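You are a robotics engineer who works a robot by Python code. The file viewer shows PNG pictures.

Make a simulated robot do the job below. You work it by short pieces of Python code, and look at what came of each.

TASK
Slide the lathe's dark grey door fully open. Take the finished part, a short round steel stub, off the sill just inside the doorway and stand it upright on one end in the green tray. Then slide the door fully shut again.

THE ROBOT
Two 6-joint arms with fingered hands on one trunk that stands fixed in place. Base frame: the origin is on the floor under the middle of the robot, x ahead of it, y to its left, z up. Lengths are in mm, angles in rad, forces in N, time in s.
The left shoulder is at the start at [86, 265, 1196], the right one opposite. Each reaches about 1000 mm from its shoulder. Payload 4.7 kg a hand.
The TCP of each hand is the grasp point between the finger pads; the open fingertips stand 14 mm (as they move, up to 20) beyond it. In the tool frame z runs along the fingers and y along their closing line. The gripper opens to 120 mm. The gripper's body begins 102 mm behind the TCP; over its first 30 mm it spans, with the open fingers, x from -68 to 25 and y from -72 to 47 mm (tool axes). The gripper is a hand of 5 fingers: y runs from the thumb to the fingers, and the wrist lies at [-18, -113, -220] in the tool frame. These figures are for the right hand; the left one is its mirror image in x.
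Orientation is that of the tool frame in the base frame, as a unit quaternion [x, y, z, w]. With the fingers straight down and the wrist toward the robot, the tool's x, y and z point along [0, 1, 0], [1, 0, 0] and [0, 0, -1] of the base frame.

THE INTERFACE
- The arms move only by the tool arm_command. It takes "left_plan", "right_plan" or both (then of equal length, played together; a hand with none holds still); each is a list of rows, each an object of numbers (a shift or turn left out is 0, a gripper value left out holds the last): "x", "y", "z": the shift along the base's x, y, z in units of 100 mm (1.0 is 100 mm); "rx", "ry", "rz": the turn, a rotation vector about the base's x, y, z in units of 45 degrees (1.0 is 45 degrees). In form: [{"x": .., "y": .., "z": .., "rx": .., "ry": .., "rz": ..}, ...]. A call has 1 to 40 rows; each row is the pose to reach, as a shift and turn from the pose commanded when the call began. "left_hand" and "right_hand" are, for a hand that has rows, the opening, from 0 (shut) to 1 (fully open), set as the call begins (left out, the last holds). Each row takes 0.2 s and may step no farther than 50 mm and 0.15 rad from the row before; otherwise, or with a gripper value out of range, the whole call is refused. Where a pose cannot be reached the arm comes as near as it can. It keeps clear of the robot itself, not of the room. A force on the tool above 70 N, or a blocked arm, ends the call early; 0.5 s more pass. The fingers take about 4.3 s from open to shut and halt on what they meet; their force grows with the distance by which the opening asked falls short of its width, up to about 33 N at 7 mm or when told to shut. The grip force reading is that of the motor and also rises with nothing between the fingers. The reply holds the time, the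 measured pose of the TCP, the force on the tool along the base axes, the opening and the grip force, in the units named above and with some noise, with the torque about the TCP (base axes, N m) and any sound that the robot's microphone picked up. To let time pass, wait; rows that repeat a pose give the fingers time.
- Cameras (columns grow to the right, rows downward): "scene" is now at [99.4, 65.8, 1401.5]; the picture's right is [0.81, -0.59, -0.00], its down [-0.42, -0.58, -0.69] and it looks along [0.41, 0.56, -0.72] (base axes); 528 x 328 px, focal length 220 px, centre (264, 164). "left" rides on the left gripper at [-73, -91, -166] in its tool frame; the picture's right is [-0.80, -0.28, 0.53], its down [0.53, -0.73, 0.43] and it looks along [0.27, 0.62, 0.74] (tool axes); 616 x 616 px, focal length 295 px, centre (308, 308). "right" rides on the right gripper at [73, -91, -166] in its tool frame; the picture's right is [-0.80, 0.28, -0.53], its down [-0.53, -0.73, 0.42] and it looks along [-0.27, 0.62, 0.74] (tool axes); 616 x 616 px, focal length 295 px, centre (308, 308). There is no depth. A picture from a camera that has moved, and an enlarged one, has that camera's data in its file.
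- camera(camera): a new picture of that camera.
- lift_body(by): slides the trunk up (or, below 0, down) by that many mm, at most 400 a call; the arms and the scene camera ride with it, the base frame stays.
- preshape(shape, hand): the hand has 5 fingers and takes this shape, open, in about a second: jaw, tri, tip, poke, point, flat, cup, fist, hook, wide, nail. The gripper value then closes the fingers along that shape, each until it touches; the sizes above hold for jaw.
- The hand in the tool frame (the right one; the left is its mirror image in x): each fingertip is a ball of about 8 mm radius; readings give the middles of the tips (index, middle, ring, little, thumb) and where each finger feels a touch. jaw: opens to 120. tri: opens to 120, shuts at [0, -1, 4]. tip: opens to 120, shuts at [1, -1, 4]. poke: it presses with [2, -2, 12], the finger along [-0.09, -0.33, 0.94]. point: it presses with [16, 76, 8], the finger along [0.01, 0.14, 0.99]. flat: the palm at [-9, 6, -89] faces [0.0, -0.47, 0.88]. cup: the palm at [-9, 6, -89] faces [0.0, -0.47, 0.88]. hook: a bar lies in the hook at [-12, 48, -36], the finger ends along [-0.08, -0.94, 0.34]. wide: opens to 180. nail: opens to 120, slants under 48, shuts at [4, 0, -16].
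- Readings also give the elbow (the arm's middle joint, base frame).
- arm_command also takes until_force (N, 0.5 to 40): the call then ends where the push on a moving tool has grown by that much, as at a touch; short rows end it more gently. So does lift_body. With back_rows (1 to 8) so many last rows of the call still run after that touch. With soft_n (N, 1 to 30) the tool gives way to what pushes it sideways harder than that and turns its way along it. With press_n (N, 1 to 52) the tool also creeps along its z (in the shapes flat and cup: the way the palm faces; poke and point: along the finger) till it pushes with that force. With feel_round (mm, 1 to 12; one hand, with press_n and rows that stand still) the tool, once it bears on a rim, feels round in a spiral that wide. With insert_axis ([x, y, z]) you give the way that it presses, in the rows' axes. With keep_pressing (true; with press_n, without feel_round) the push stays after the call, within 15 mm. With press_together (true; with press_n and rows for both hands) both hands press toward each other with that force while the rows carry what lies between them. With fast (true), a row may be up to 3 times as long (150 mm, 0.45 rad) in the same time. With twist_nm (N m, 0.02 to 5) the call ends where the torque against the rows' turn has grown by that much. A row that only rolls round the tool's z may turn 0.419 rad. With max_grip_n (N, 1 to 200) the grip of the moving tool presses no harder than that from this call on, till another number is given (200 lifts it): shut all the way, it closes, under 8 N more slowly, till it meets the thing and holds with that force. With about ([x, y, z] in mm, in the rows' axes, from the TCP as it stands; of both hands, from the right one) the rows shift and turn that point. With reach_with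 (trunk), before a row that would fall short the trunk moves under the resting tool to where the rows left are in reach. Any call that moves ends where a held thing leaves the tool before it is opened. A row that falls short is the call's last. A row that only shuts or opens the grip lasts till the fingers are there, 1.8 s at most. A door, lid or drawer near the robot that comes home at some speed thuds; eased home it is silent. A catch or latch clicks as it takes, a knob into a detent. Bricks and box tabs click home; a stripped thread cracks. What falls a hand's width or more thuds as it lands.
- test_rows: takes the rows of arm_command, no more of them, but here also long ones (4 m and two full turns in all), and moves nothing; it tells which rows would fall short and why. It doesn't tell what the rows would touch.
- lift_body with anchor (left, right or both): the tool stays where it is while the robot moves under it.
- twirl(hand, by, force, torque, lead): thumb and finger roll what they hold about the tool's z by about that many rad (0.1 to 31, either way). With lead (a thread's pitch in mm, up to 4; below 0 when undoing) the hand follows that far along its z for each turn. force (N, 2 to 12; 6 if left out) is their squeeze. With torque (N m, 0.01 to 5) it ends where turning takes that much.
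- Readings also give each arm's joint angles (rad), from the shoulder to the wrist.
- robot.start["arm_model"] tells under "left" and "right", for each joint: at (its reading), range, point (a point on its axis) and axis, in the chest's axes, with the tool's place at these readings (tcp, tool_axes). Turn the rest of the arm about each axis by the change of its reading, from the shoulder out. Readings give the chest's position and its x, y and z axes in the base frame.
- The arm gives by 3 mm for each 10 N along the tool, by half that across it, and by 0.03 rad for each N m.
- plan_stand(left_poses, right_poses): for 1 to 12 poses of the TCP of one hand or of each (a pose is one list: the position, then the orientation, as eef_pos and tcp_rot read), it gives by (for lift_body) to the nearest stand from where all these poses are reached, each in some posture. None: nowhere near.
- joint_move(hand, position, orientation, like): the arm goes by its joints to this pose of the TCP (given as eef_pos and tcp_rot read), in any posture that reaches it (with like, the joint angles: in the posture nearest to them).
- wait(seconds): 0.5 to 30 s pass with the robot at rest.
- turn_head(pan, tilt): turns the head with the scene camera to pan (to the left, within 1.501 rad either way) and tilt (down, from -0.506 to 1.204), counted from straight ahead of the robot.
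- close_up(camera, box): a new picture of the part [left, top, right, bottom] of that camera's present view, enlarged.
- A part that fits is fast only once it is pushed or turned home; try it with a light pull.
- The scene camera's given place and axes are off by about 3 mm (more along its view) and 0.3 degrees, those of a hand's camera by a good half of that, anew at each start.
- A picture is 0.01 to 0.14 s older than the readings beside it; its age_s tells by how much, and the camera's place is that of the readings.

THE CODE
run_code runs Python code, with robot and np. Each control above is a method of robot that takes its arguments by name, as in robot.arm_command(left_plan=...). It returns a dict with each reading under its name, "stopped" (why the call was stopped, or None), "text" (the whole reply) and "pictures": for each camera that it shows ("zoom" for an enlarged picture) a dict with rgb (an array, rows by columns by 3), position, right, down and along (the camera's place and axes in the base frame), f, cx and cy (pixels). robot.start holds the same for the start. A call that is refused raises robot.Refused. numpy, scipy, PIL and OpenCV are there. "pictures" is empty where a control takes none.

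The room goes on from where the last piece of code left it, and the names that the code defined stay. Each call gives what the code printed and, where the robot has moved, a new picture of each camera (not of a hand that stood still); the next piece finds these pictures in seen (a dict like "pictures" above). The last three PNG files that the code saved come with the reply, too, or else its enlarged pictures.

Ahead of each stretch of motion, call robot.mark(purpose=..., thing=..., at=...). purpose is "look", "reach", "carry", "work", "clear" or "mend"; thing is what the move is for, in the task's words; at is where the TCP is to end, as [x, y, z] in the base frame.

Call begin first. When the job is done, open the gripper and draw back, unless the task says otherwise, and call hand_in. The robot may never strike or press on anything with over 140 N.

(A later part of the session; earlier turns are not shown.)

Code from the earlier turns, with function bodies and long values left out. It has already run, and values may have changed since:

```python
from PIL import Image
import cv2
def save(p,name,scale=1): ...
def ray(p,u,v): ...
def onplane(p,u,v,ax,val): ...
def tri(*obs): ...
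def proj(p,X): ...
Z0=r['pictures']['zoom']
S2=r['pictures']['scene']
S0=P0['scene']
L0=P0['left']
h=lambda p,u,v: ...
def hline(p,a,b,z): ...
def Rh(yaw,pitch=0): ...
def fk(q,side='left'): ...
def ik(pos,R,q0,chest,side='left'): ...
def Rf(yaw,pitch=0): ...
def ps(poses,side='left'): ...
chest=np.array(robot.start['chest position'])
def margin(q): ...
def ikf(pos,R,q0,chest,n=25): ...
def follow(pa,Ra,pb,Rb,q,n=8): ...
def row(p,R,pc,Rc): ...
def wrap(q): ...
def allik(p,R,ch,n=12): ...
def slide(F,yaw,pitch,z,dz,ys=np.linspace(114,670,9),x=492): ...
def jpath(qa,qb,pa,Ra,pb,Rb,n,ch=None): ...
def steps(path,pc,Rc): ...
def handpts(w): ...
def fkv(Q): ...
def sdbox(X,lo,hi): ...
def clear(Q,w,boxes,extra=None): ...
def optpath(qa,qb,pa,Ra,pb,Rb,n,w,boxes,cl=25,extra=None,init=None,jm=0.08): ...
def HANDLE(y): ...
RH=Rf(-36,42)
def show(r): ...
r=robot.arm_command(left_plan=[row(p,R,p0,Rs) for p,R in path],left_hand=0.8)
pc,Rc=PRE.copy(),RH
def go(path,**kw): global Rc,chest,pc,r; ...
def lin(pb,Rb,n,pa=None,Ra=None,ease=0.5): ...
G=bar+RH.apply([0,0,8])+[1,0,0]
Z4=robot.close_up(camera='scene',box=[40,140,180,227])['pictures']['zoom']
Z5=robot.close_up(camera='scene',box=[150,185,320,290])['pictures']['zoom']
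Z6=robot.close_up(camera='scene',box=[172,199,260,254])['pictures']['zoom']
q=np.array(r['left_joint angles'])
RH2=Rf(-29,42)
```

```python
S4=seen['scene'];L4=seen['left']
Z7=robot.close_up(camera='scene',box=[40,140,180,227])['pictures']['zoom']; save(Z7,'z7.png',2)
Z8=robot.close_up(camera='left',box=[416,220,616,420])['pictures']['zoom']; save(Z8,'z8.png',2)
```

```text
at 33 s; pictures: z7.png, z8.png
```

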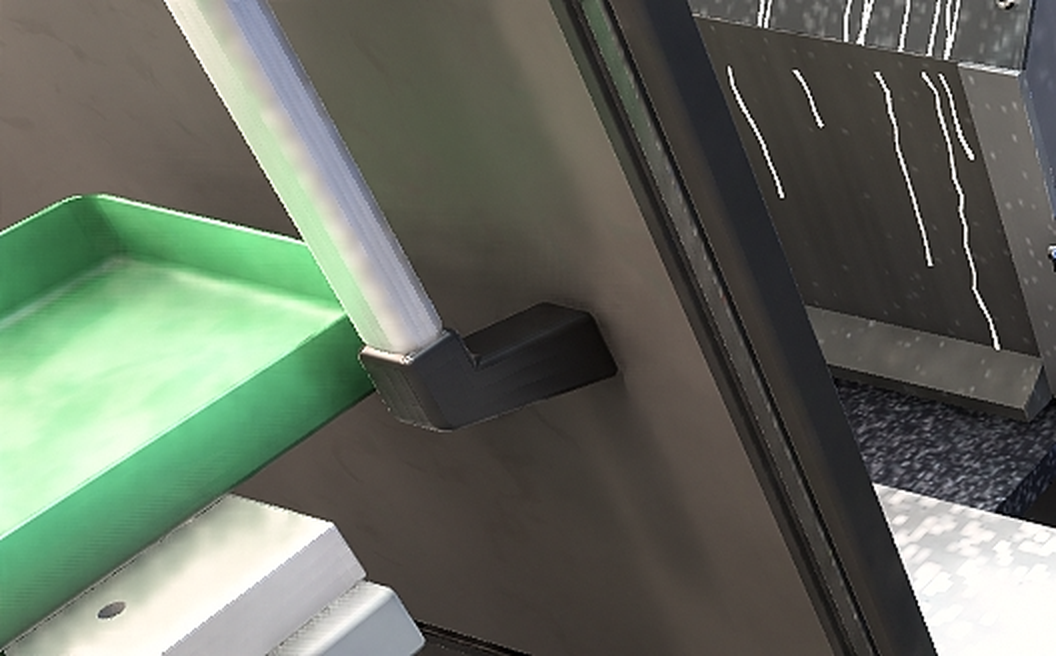

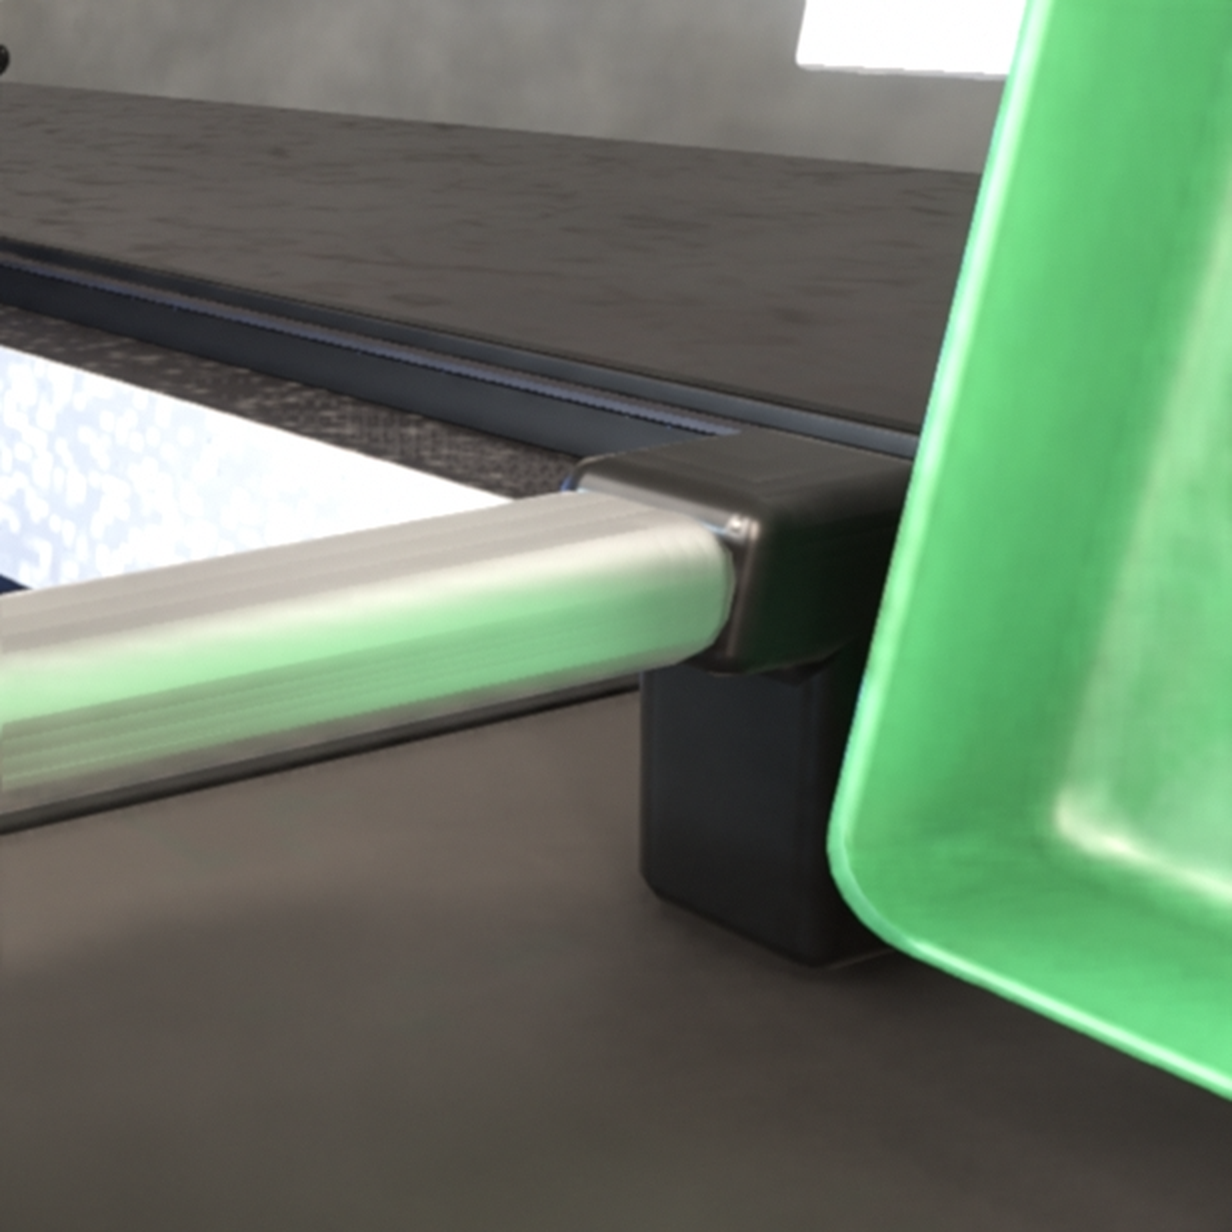

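```python
print('bracket corner',tri(h(Z7,360,350),h(Z8,755,520)))
print('door moved',onplane(Z7,616/2,374/2,0,544)-onplane(Z4,690/2,390/2,0,544), onplane(Z7,616/2,374/2,0,544))
print('tray corner',tri(h(Z8,850,905),h(L0,657,828),(Z0,369,136)))
print('tray corner hand only',tri(h(Z8,850,905),h(L0,657,828)))
for z in (980,985,990,995):
    print(z,onplane(Z8,900/2,520/2,2,z),onplane(Z8,1022/2,0,2,z),onplane(L0,682/2,870/2,2,z),onplane(Z7,340/2,316/2,2,z))
print('plate corner',tri(h(Z8,798,66),h(Z7,332,521),h(L0,750,906)))
for z in (940,945,950,955): print('floor corner',onplane(Z8,1055/2,825/2,2,z),onplane(Z7,118/2,256/2,2,z),onplane(Z7,370/2,392/2,2,z))
```

```text
bracket corner (array([471.382, 689.601, 985.433]), [3.3, 3.3])
door moved [ 0.    42.177 -1.323] [544.    669.624 913.502]
tray corner (array([515.791, 711.172, 989.109]), [2.4, 2.1, 3.4])
tray corner hand only (array([518.087, 710.107, 987.57 ]), [1.1, 1.1])
980 [471.818 701.2   980.   ] [410.211 701.17  980.   ] [471.099 701.971 980.   ] [485.597 724.582 980.   ]
985 [470.173 704.114 985.   ] [409.82  704.085 985.   ] [469.704 699.905 985.   ] [481.634 716.616 985.   ]
990 [468.529 707.028 990.   ] [409.429 706.999 990.   ] [468.31  697.839 990.   ] [477.671 708.65  990.   ]
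995 [466.884 709.942 995.   ] [409.038 709.914 995.   ] [466.916 695.772 995.   ] [473.708 700.685 995.   ]
plate corner (array([419.808, 659.906, 949.803]), [2.5, 4.8, 2.5])
floor corner [520.965 704.638 940.   ] [520.162 932.363 940.   ] [482.076 727.583 940.   ]
floor corner [518.69  707.084 945.   ] [516.169 922.891 945.   ] [478.481 720.252 945.   ]
floor corner [516.416 709.53  950.   ] [512.176 913.419 950.   ] [474.886 712.921 950.   ]
floor corner [514.141 711.976 955.   ] [508.183 903.948 955.   ] [471.291 705.59  955.   ]
at 33 s; pictures: none, as the robot has not moved
```

```python
print(onplane(Z8,765/2,560/2,2,985),onplane(Z8,765/2,560/2,2,980))
robot.mark(purpose='work',thing="lathe's dark grey door",at=(pc+[0,12,0]).tolist())
go(lin(pc+[0,12,0],RH2,5,ease=0),until_force=8);
Z9=robot.close_up(camera='scene',box=[40,140,180,227])['pictures']['zoom']; save(Z9,'z9.png',2)
Z10=robot.close_up(camera='left',box=[416,220,616,420])['pictures']['zoom']; save(Z10,'z10.png',2)
```

```text
[479.8   690.052 985.   ] [481.645 686.846 980.   ]
time_s: 34.8
left_eef_pos: [495.5, 690.3, 1175.3]
left_tcp_rot: [0.873, -0.239, 0.412, 0.103]
left_contact_force: [1.5, -13.0, -1.0]
left_ft_torque: [0.05, -1.35, -0.41]
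left_grip_width: 16.0
left_gripper_force: 32.5
left_shape: jaw
left_fingertips: [[-6.4, 20.7, 5.1], [13.4, 13.1, 5.2], [32.2, 11.2, 0.1], [49.1, 14.0, -13.8], [1.0, -12.7, 0.6]]
left_touch: [[-7.0, 17.3, 3.5], [10.0, 11.2, -0.1], -, [63.1, 23.3, -70.6], [-0.7, -12.0, -8.7]]
left_joint angles: [0.447, 1.583, 0.0, 0.958, 2.459, -1.962, -2.485]
left_elbow: [161.3, 684.2, 1222.3]
right_eef_pos: [338.7, -366.6, 1286.2]
right_contact_force: [-0.4, 0.9, 0.6]
left joints allow a turn about the tool's z of: [0.0, -0.524]
chest position: [2.5, -0.6, 1189.9]
--
at 35 s; pictures: scene, left, z9.png, z10.png
```

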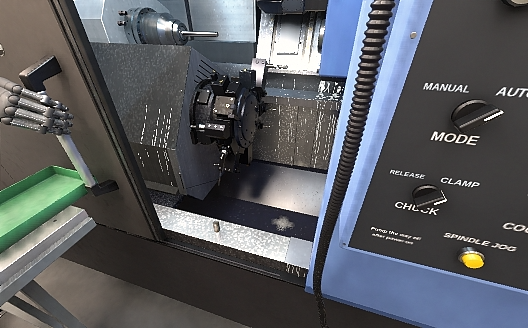

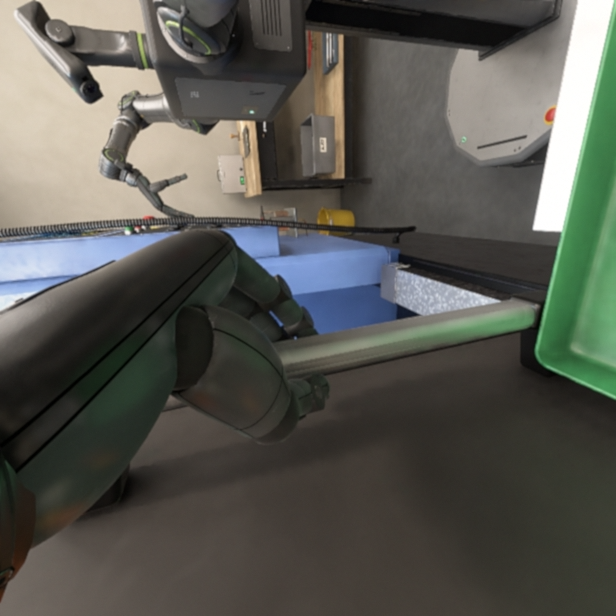

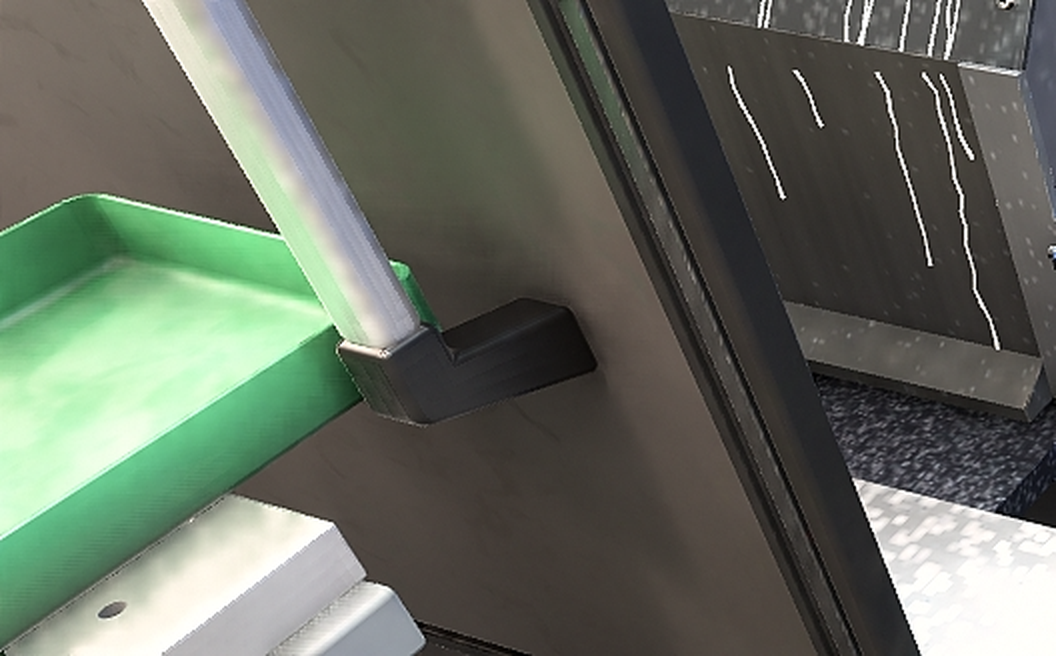

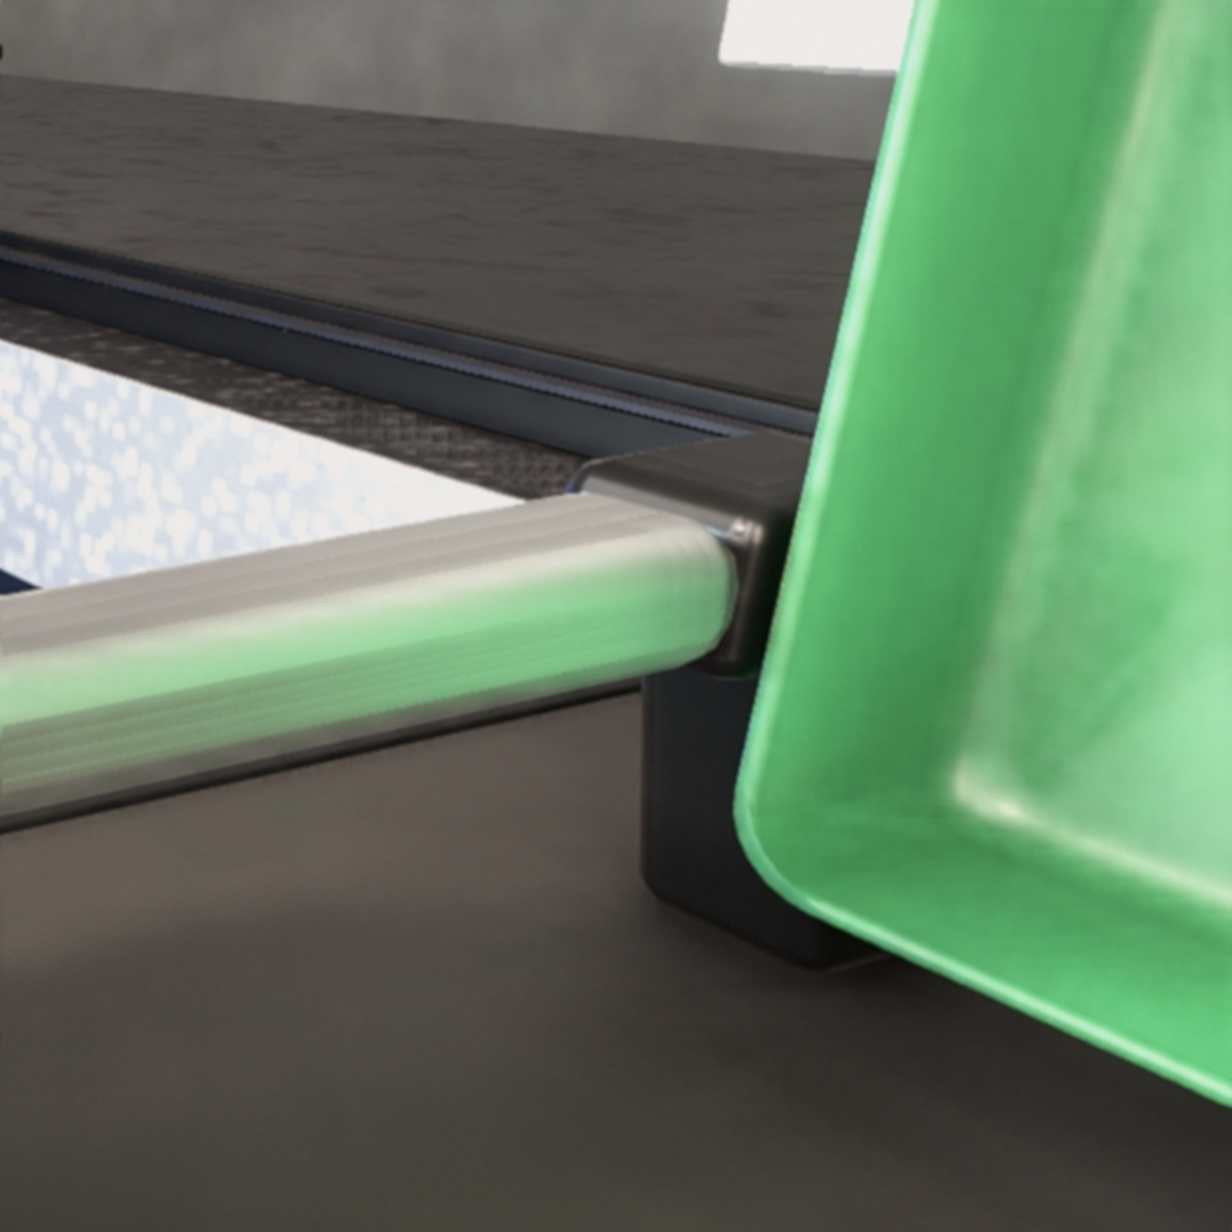

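```python
RH2=Rf(-27.5,42)
robot.mark(purpose='work',thing="lathe's dark grey door",at=(pc+[0,8,0]).tolist())
go(lin(pc+[0,8,0],RH2,5,ease=0),until_force=7);
Z11=robot.close_up(camera='scene',box=[40,140,180,227])['pictures']['zoom']; save(Z11,'z11.png',2)
Z12=robot.close_up(camera='left',box=[416,220,616,420])['pictures']['zoom']; save(Z12,'z12.png',2)
```

```text
time_s: 36.5
left_eef_pos: [496.1, 696.9, 1174.5]
left_tcp_rot: [0.876, -0.23, 0.413, 0.098]
left_contact_force: [1.7, -14.8, -1.3]
left_ft_torque: [0.15, -1.43, -0.43]
left_grip_width: 15.9
left_gripper_force: 33.0
left_shape: jaw
left_fingertips: [[-6.4, 20.7, 5.1], [13.0, 12.5, 4.6], [32.2, 11.2, 0.1], [48.0, 14.4, -14.4], [1.0, -12.7, 0.6]]
left_touch: [[-7.0, 17.0, 3.0], [10.3, 12.2, -1.3], -, [61.3, 22.1, -70.1], [-0.5, -11.2, -8.2]]
left_joint angles: [0.445, 1.587, 0.0, 0.941, 2.452, -1.957, -2.494]
left_elbow: [158.2, 684.1, 1222.7]
right_eef_pos: [338.6, -367.4, 1287.0]
right_contact_force: [0.0, -0.6, 0.3]
left joints allow a turn about the tool's z of: [0.0, -0.349]
chest position: [2.4, -0.4, 1189.3]
--
at 36 s; pictures: scene, left, z11.png, z12.png
```

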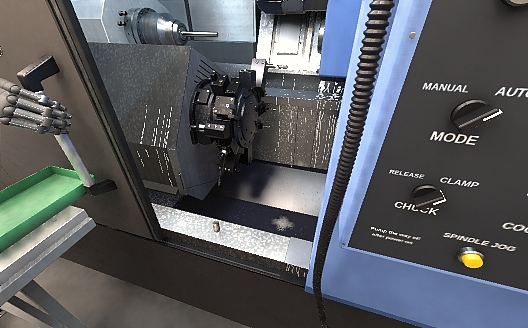

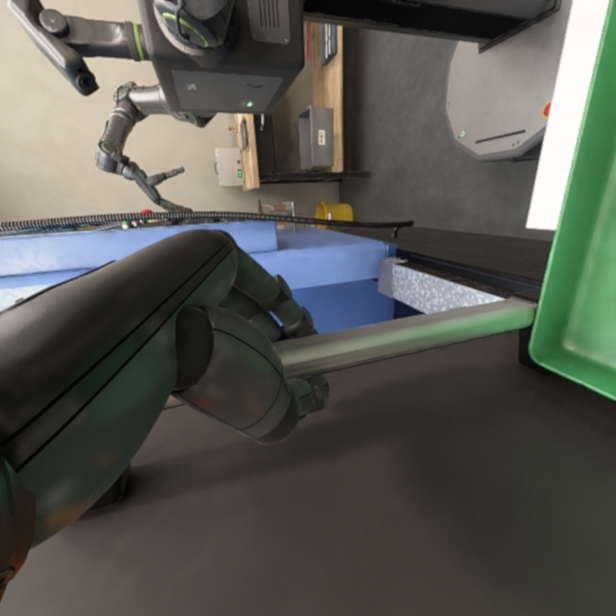

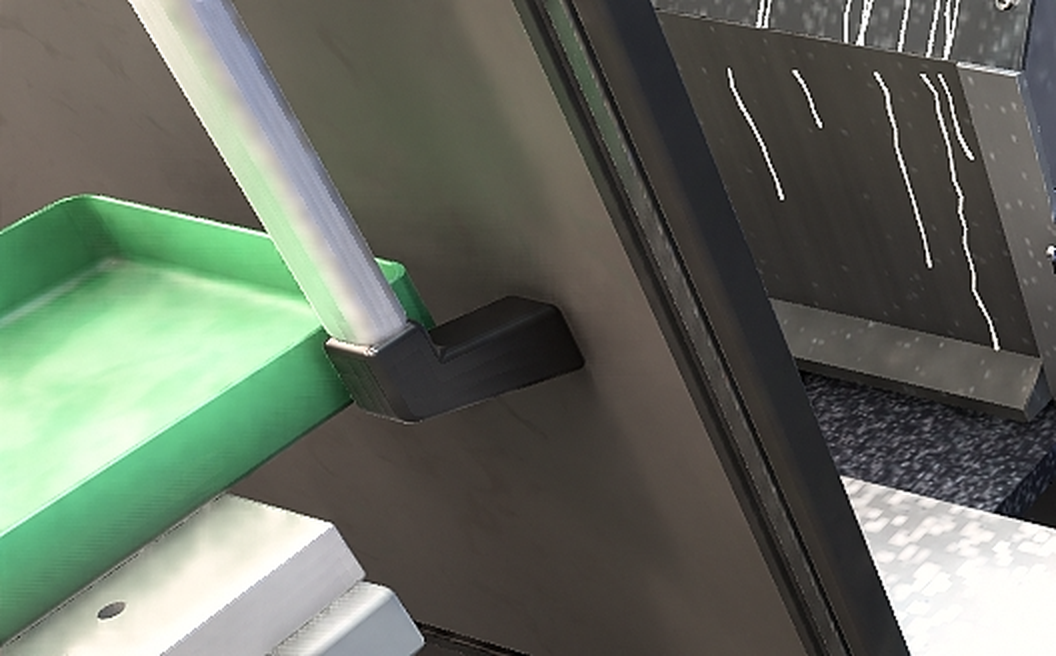

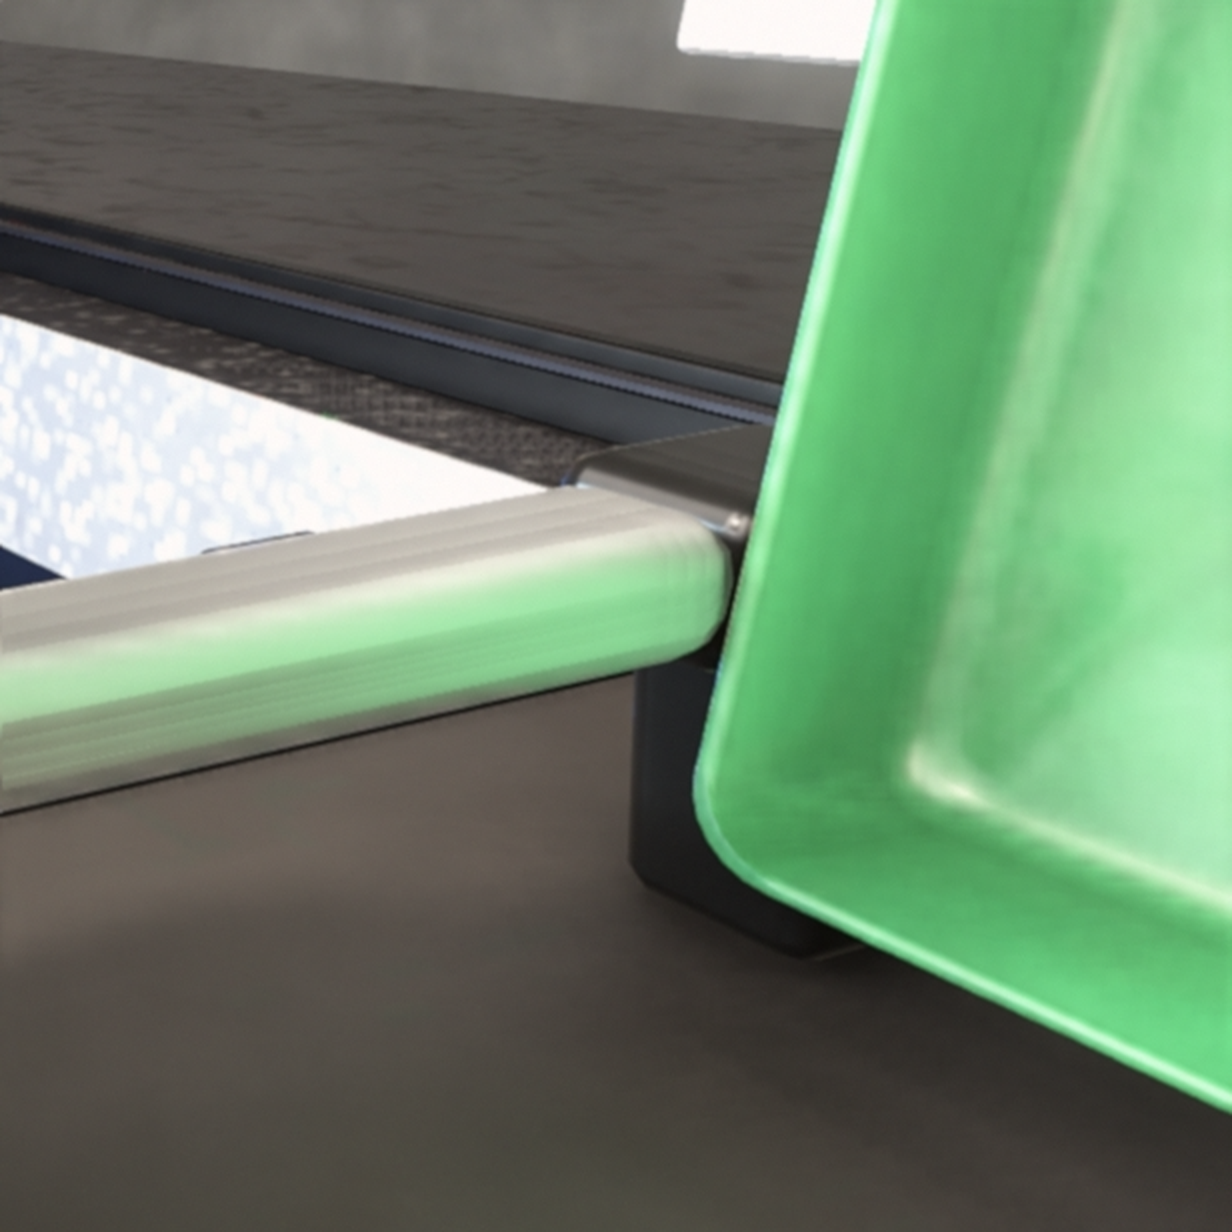

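```python
robot.mark(purpose='look',thing="lathe's dark grey door",at=pc.tolist())
robot.turn_head(pan=1.05,tilt=0.35)
S5=robot.camera(camera='scene')['pictures']['scene'];save(S5,'s5.png',2)
```

```text
at 38 s; pictures: scene, s5.png
```

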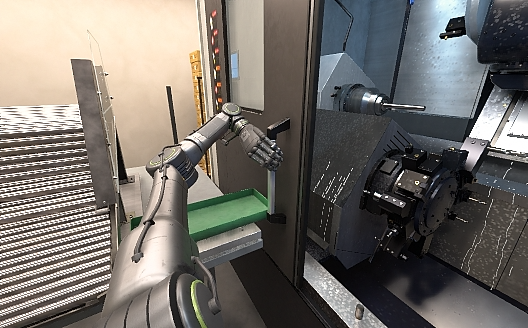

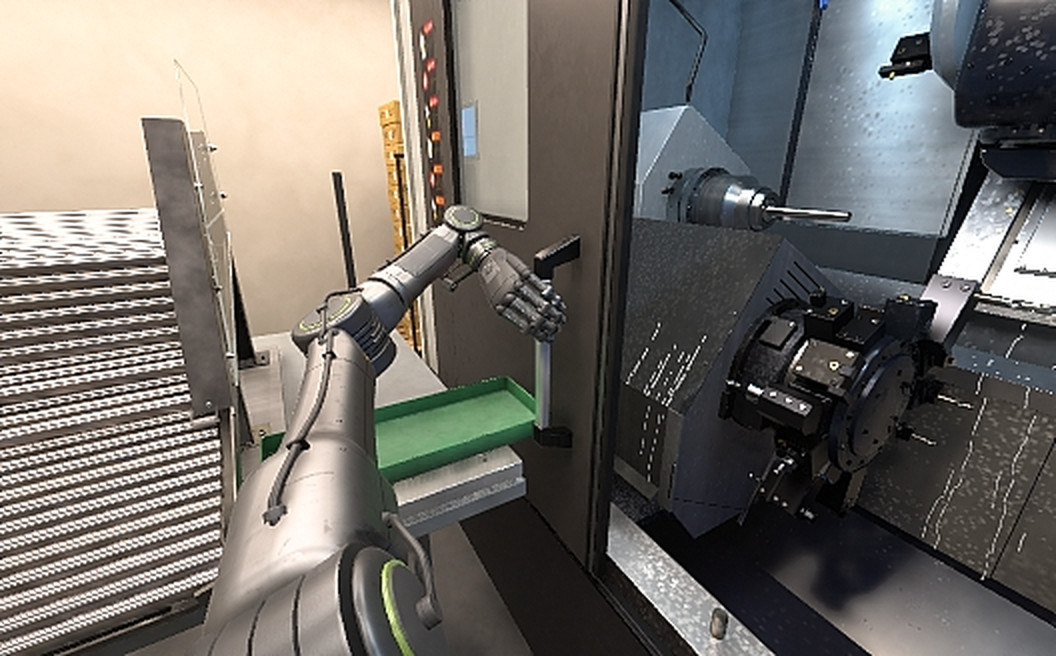

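```python
Z13=robot.close_up(camera='scene',box=[160,130,272,200])['pictures']['zoom']; save(Z13,'z13.png',2)
Z14=robot.close_up(camera='scene',box=[130,0,290,100])['pictures']['zoom']; save(Z14,'z14.png',2)
Z15=robot.close_up(camera='scene',box=[100,150,300,274])['pictures']['zoom']; save(Z15,'z15.png',2)
print(S5['position'])
print('stub top',tri(h(S5,719,612),h(Z6,527,283)))
```

```text
[  99.8   79.9 1441.4]
stub top (array([638.525, 380.341, 739.555]), [1.5, 1.5])
at 38 s; pictures: z13.png, z14.png, z15.png
```

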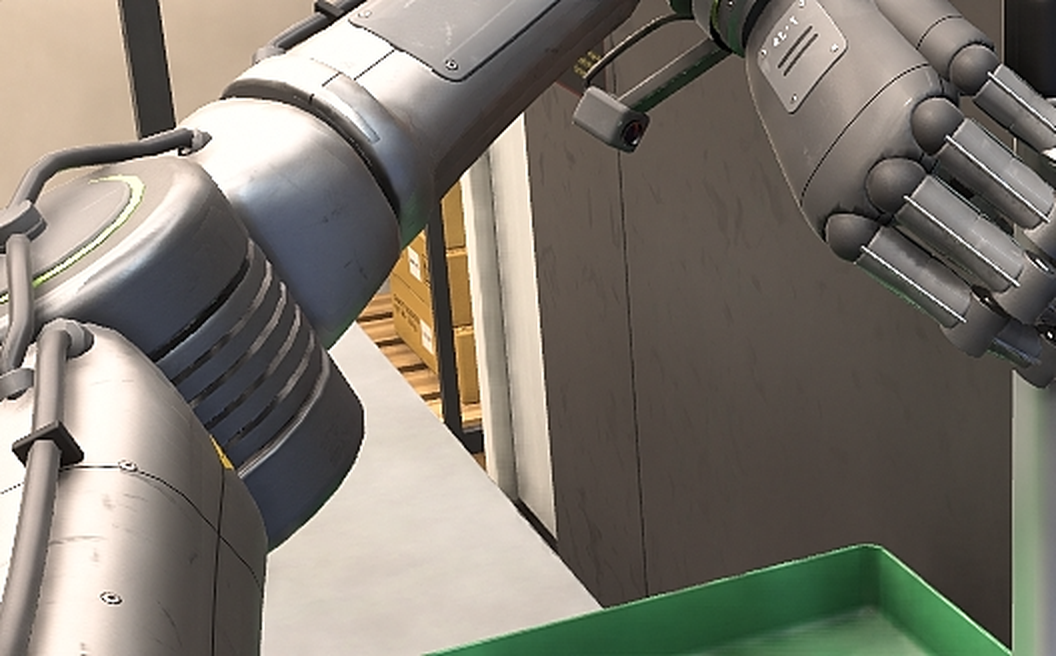

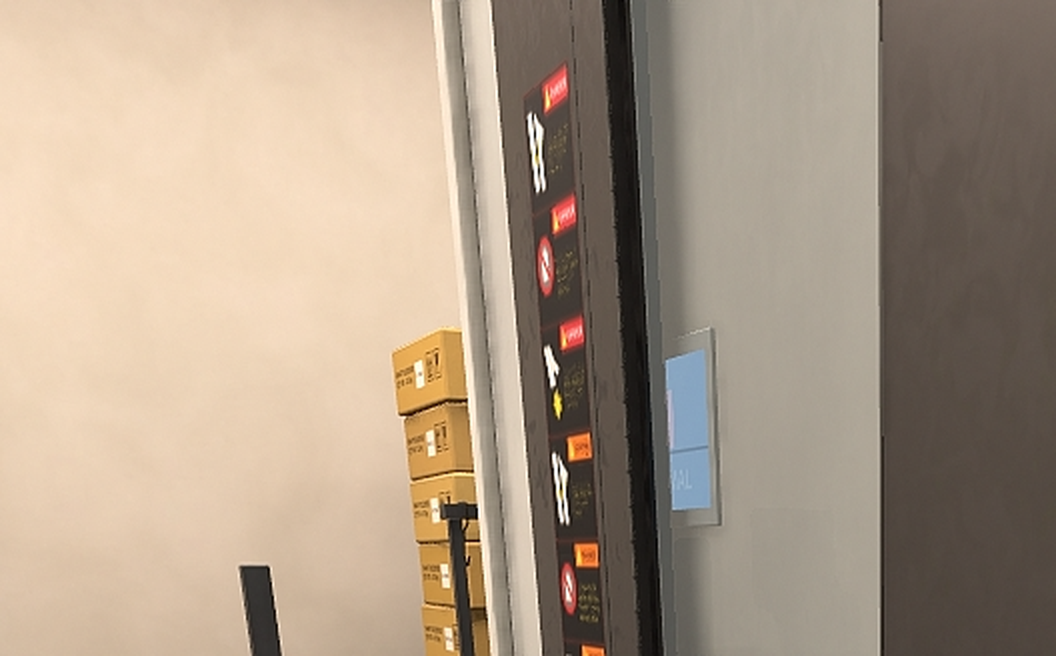

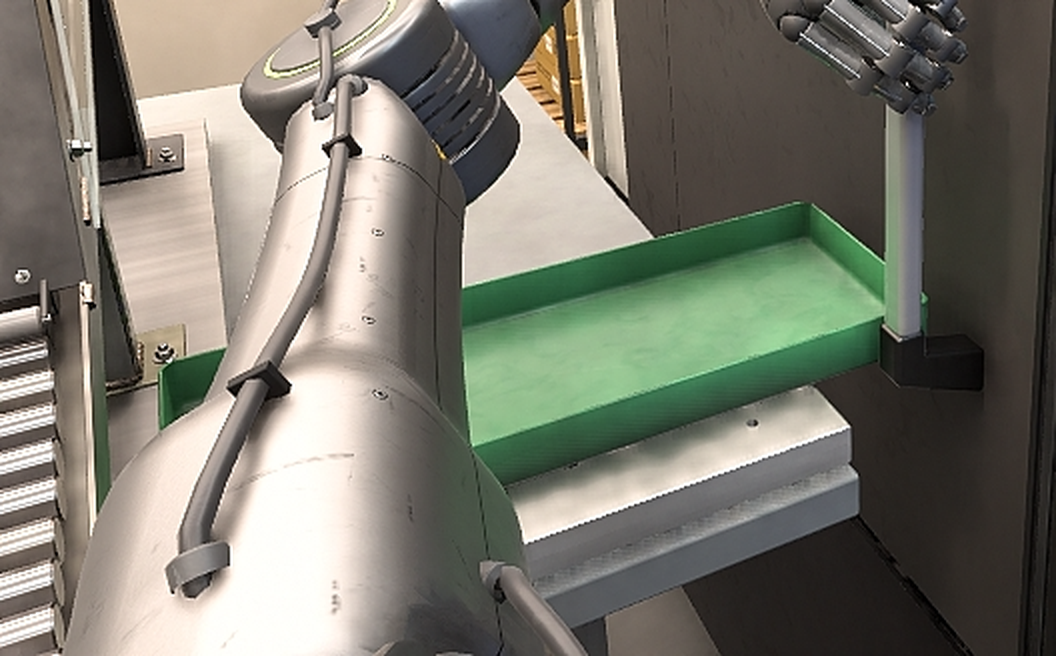

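```python
print('post/panel corner bottom',tri(h(Z13,517,497),h(L0,287,1048)))
print('door left edge',onplane(Z13,556/2,540/2,0,544),onplane(Z13,524/2,115/2,0,544),onplane(Z13,556/2,540/2,0,548))
for x in (544,570,590,600):
    print(x,'post corner',onplane(Z13,517/2,497/2,0,x),onplane(L0,287/2,1048/2,0,x),'post front',onplane(Z13,497/2,470/2,0,x),'panel bottom L0',onplane(L0,510/2,937/2,0,x))
print('tray far corners',onplane(Z15,160/2,362/2,2,990),onplane(Z15,806/2,201/2,2,990))
print('plate left',onplane(L0,508/2,1014/2,2,950),onplane(L0,536/2,1228/2,2,950))
print('door right edge',onplane(S5,588/2,560/2,0,544),'orig',onplane(S2,592/2,564/2,0,544),'orig left',onplane(S2,196/2,445/2,0,544))
```

```text
post/panel corner bottom (array([ 606.67 , 1840.354,  612.594]), [2.9, 2.9])
door left edge [ 544.    1532.459  714.403] [ 544.    1527.055 1063.199] [ 548.    1545.539  707.857]
544 post corner [ 544.    1631.471  712.125] [ 544.    1538.357  817.824] post front [ 544.    1684.772  716.048] panel bottom L0 [ 544.    1064.908  803.291]
570 post corner [ 570.    1722.288  669.439] [ 570.    1658.304  735.68 ] post front [ 570.    1778.709  673.592] panel bottom L0 [ 570.    1131.932  719.522]
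590 post corner [ 590.    1792.147  636.603] [ 590.    1750.57   672.492] post front [ 590.    1850.968  640.933] panel bottom L0 [ 590.    1183.489  655.085]
600 post corner [ 600.    1827.077  620.185] [ 600.    1796.703  640.898] post front [ 600.    1887.098  624.604] panel bottom L0 [ 600.    1209.268  622.866]
tray far corners [ 18.526 901.799 990.   ] [508.95 900.63 990.  ]
plate left [426.125 966.523 950.   ] [255.553 969.798 950.   ]
door right edge [544.    611.424 687.484] orig [544.     38.68  659.289] orig left [544.    920.311 657.21 ]
at 38 s; pictures: none, as the robot has not moved
```

```python
for u,v in [(108,490),(104,400),(97,300),(135,360),(160,430)]:
    print((u,v),[onplane(Z15,u/2,v/2,2,z).round() for z in (1100,990,950,800)])
Z16=robot.close_up(camera='scene',box=[60,170,190,280])['pictures']['zoom']; save(Z16,'z16.png',2)
Z17=robot.close_up(camera='scene',box=[315,273,403,328])['pictures']['zoom']; save(Z17,'z17.png',2)
```

```text
(108, 490) [array([  19.,  601., 1100.]), array([ -8., 769., 990.]), array([-17., 830., 950.]), array([ -53., 1060.,  800.])]
(104, 400) [array([  15.,  678., 1100.]), array([-13., 871., 990.]), array([-23., 941., 950.]), array([ -60., 1204.,  800.])]
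(97, 300) [array([   8.,  789., 1100.]), array([ -22., 1018.,  990.]), array([ -33., 1101.,  950.]), array([ -73., 1412.,  800.])]
(135, 360) [array([  27.,  710., 1100.]), array([  4., 913., 990.]), array([ -5., 987., 950.]), array([ -37., 1264.,  800.])]
(160, 430) [array([  38.,  638., 1100.]), array([ 18., 817., 990.]), array([ 11., 883., 950.]), array([ -16., 1128.,  800.])]
at 38 s; pictures: z16.png, z17.png
```

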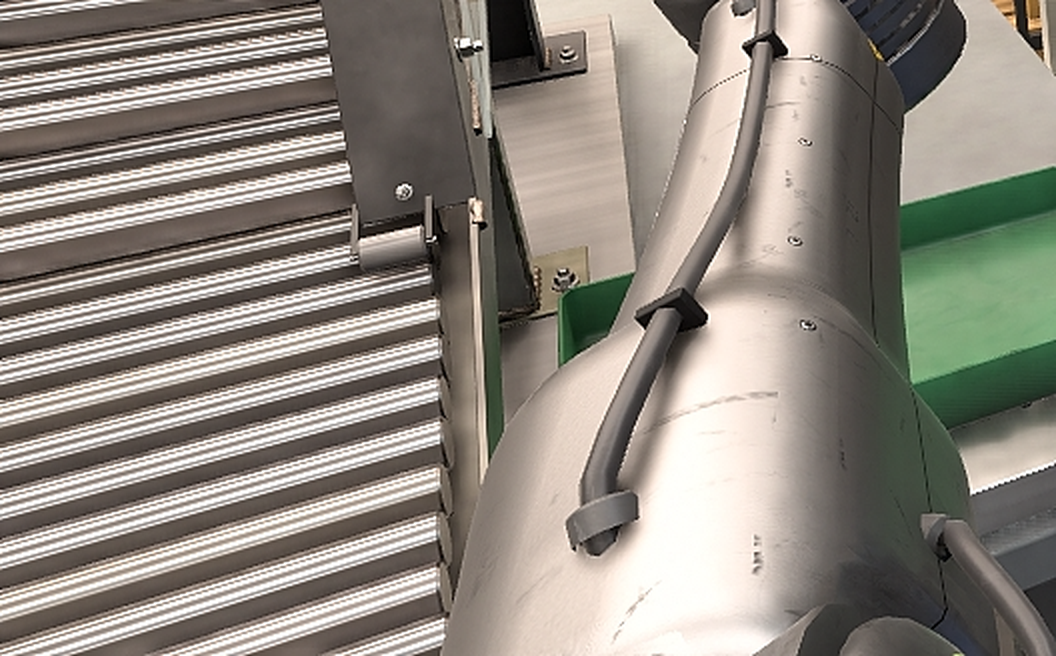

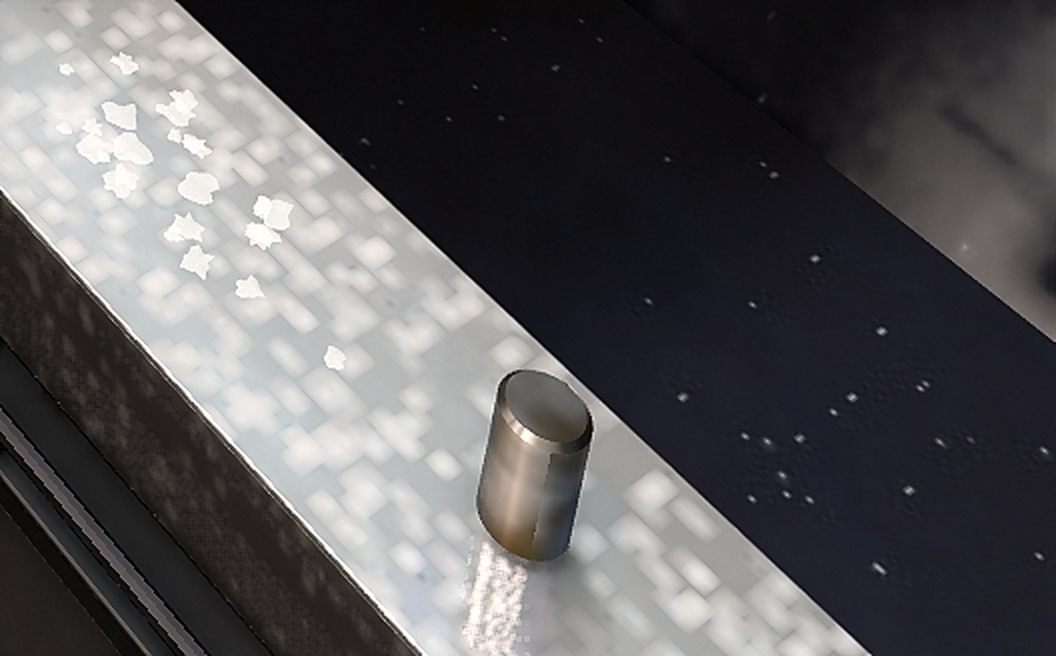

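```python
def rectify(p,ax,val,r1,r2,res):
    A,B=np.meshgrid(np.arange(r1[0],r1[1],res*np.sign(r1[1]-r1[0])),np.arange(r2[0],r2[1],res*np.sign(r2[1]-r2[0])))
    o=[i for i in range(3) if i!=ax];X=np.zeros(A.shape+(3,));X[...,ax]=val;X[...,o[0]]=A;X[...,o[1]]=B
    d=X-p['position'];z=d@p['along'];z=np.where(z>1,z,1e-3)
    u=p['cx']+p['f']*(d@p['right'])/z-.5;v=p['cy']+p['f']*(d@p['down'])/z-.5
    return cv2.remap(np.asarray(p['rgb']).astype('uint8'),u.astype('f4'),v.astype('f4'),cv2.INTER_CUBIC)
a=rectify(S0,1,1000,(-500,100),(1200,200),1);b=rectify(S5,1,1000,(-500,100),(1200,200),1)
Image.fromarray(np.hstack([a,b])).save('c.png')
```

```text
at 38 s; pictures: c.png
```

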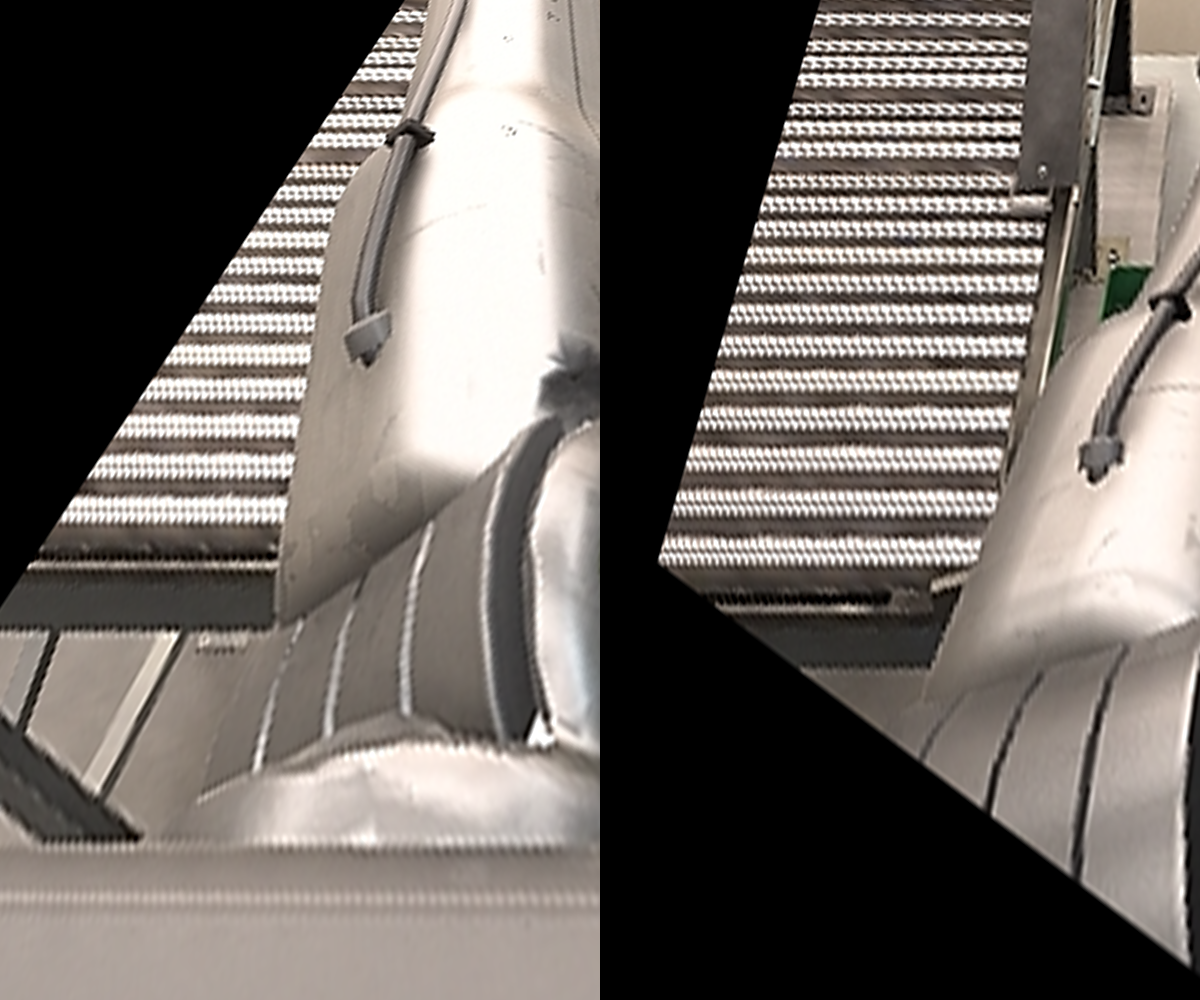

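```python
RH2=Rf(-23.5,42)
print(ikf(pc+[0,22,0],RH2,np.array(r['left_joint angles']),chest))
robot.mark(purpose='work',thing="lathe's dark grey door",at=(pc+[0,22,0]).tolist())
go(lin(pc+[0,22,0],RH2,7,ease=0),until_force=8);
Z18=robot.close_up(camera='scene',box=[100,150,300,274])['pictures']['zoom']; save(Z18,'z18.png',2)
```

```text
(array([ 0.503,  1.573,  0.   ,  0.85 ,  2.369, -1.983, -2.44 ]), np.float64(8.272084632360452e-05))
time_s: 40.0
left_eef_pos: [495.8, 719.5, 1174.3]
left_tcp_rot: [0.882, -0.198, 0.42, 0.084]
left_contact_force: [1.3, -13.3, -2.3]
left_ft_torque: [0.1, -1.68, -0.54]
left_grip_width: 16.1
left_gripper_force: 32.9
left_shape: jaw
left_fingertips: [[-6.4, 20.7, 5.1], [11.9, 12.3, 3.4], [32.2, 11.2, 0.1], [48.7, 14.3, -14.2], [2.4, -13.2, 0.8]]
left_touch: [[-7.0, 15.3, 2.8], [9.7, 13.3, -2.4], -, [61.3, 22.6, -70.8], [-0.4, -11.8, -8.3]]
left_joint angles: [0.443, 1.592, 0.0, 0.878, 2.436, -1.943, -2.505]
left_elbow: [161.0, 685.3, 1223.6]
right_eef_pos: [338.2, -366.9, 1286.2]
right_contact_force: [0.1, 0.2, 0.0]
left joints allow a turn about the tool's z of: [0.0, -0.349]
chest position: [2.6, 0.3, 1188.8]
--
at 40 s; pictures: scene, left, z18.png
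```

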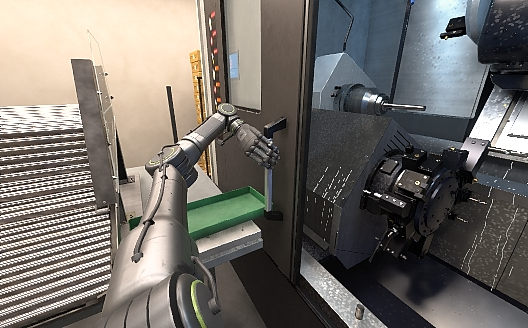

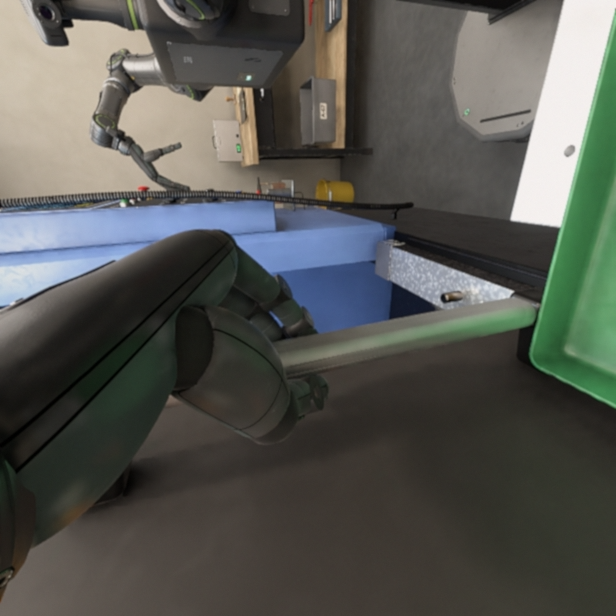

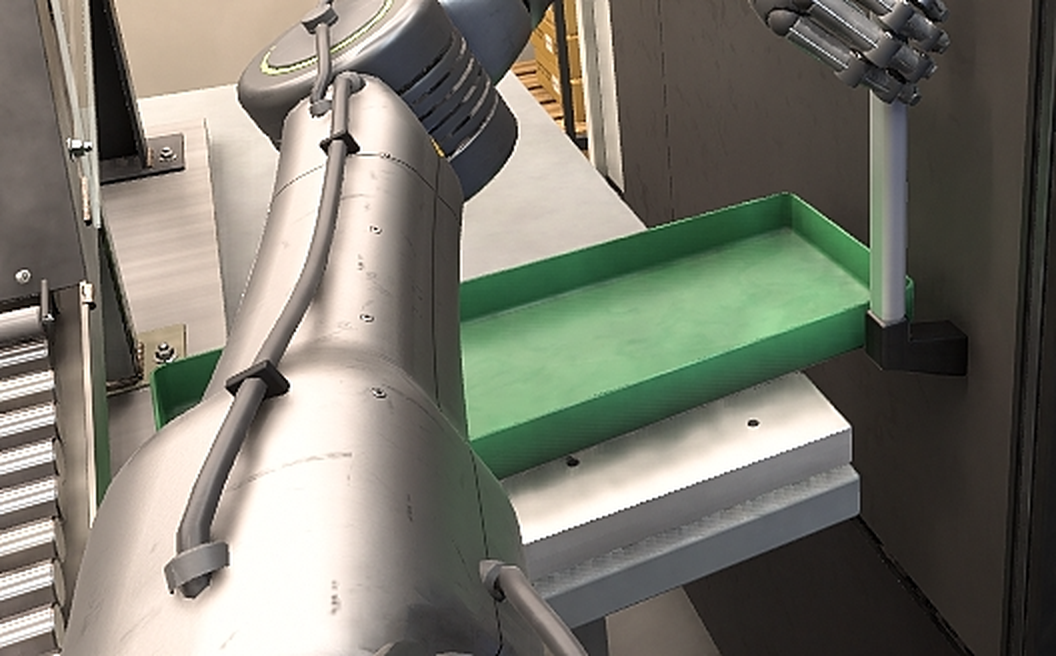

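```python
L5=seen['left']
def traypose(Z,a,b):
    A=onplane(Z,a[0]/2,a[1]/2,2,990)[:2];B=onplane(Z,b[0]/2,b[1]/2,2,990)[:2];d=(B-A)/np.linalg.norm(B-A)
    c=(A+B)/2+np.array([d[1],-d[0]])*98
    print('corners',A,B,'centre',c,'angle',np.degrees(np.arctan2(d[1],d[0])))
traypose(Z15,(160,362),(806,201));traypose(Z18,(154,366),(788,191))
Z19=robot.close_up(camera='left',box=[400,245,504,349])['pictures']['zoom']; save(Z19,'z19.png',1)
q=np.array(r['left_joint angles'])
for y in (750,775,800,825,850,875,900,925):
    o=[]
    for yw in (-18,-12,-6,0,8,16,24):
        qq,e=ikf(np.array([494,y,1175]),Rf(yw,42),q,chest);o.append('%5.2f'%margin(qq) if e<0.005 else '  -  ')
    print(y,*o)
```

```text
corners [ 18.526 901.799] [508.95 900.63] centre [263.505 803.215] angle -0.1365430241733885
corners [ 14.882 898.283] [503.72  926.473] centre [264.943 814.541] angle 3.3004468719085036
750  0.05  0.25 -0.01   -     -     -     -  
775 -0.12  0.09  0.32   -     -     -     -  
800   -   -0.08  0.14  0.31   -     -     -  
825   -     -   -0.06  0.19  0.18   -     -  
850   -     -     -     -    0.33 -0.04   -  
875   -     -     -     -    0.09  0.47   -  
900   -     -     -     -     -    0.24  0.42
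925   -     -     -     -     -     -    0.37
at 40 s; pictures: z19.png
```

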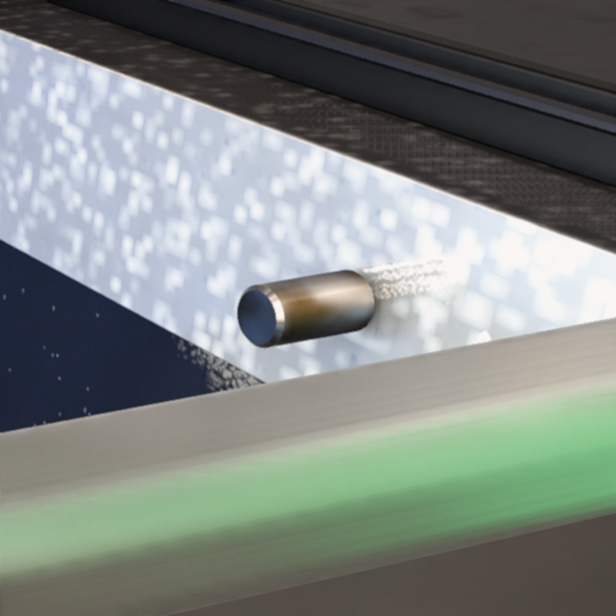

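```python
print('stub top',tri((Z19,257,317),h(Z6,527,282),h(Z17,547,406)))
RH2=Rf(-12.5,42)
robot.mark(purpose='work',thing="lathe's dark grey door",at=(pc+[0,55,0]).tolist())
go(lin(pc+[1,55,0],RH2,12,ease=0),until_force=8);
Z20=robot.close_up(camera='scene',box=[100,150,300,274])['pictures']['zoom']; save(Z20,'z20.png',2)
```

```text
stub top (array([639.351, 377.733, 741.415]), [3.2, 3.4, 1.4])
time_s: 43.0
left_eef_pos: [497.0, 777.4, 1173.3]
left_tcp_rot: [0.897, -0.115, 0.426, 0.04]
left_contact_force: [1.1, -13.5, -3.5]
left_ft_torque: [0.8, -1.41, -0.32]
left_grip_width: 15.0
left_gripper_force: 33.0
left_shape: jaw
left_fingertips: [[-6.4, 20.7, 5.1], [12.9, 8.0, 1.9], [32.2, 11.2, 0.1], [47.9, 14.5, -14.1], [3.4, -12.3, 0.9]]
left_touch: [[-6.7, 15.9, 3.9], [10.3, 15.1, -7.3], -, [58.7, 19.0, -76.2], [0.9, -11.4, -7.2]]
left_joint angles: [0.489, 1.597, 0.0, 0.723, 2.339, -1.908, -2.501]
left_elbow: [162.5, 684.0, 1233.2]
right_eef_pos: [338.2, -366.4, 1286.3]
right_contact_force: [0.6, -0.6, -0.2]
left joints allow a turn about the tool's z of: [0.175, -0.349]
chest position: [2.6, 0.7, 1188.9]
--
at 43 s; pictures: scene, left, z20.png
```

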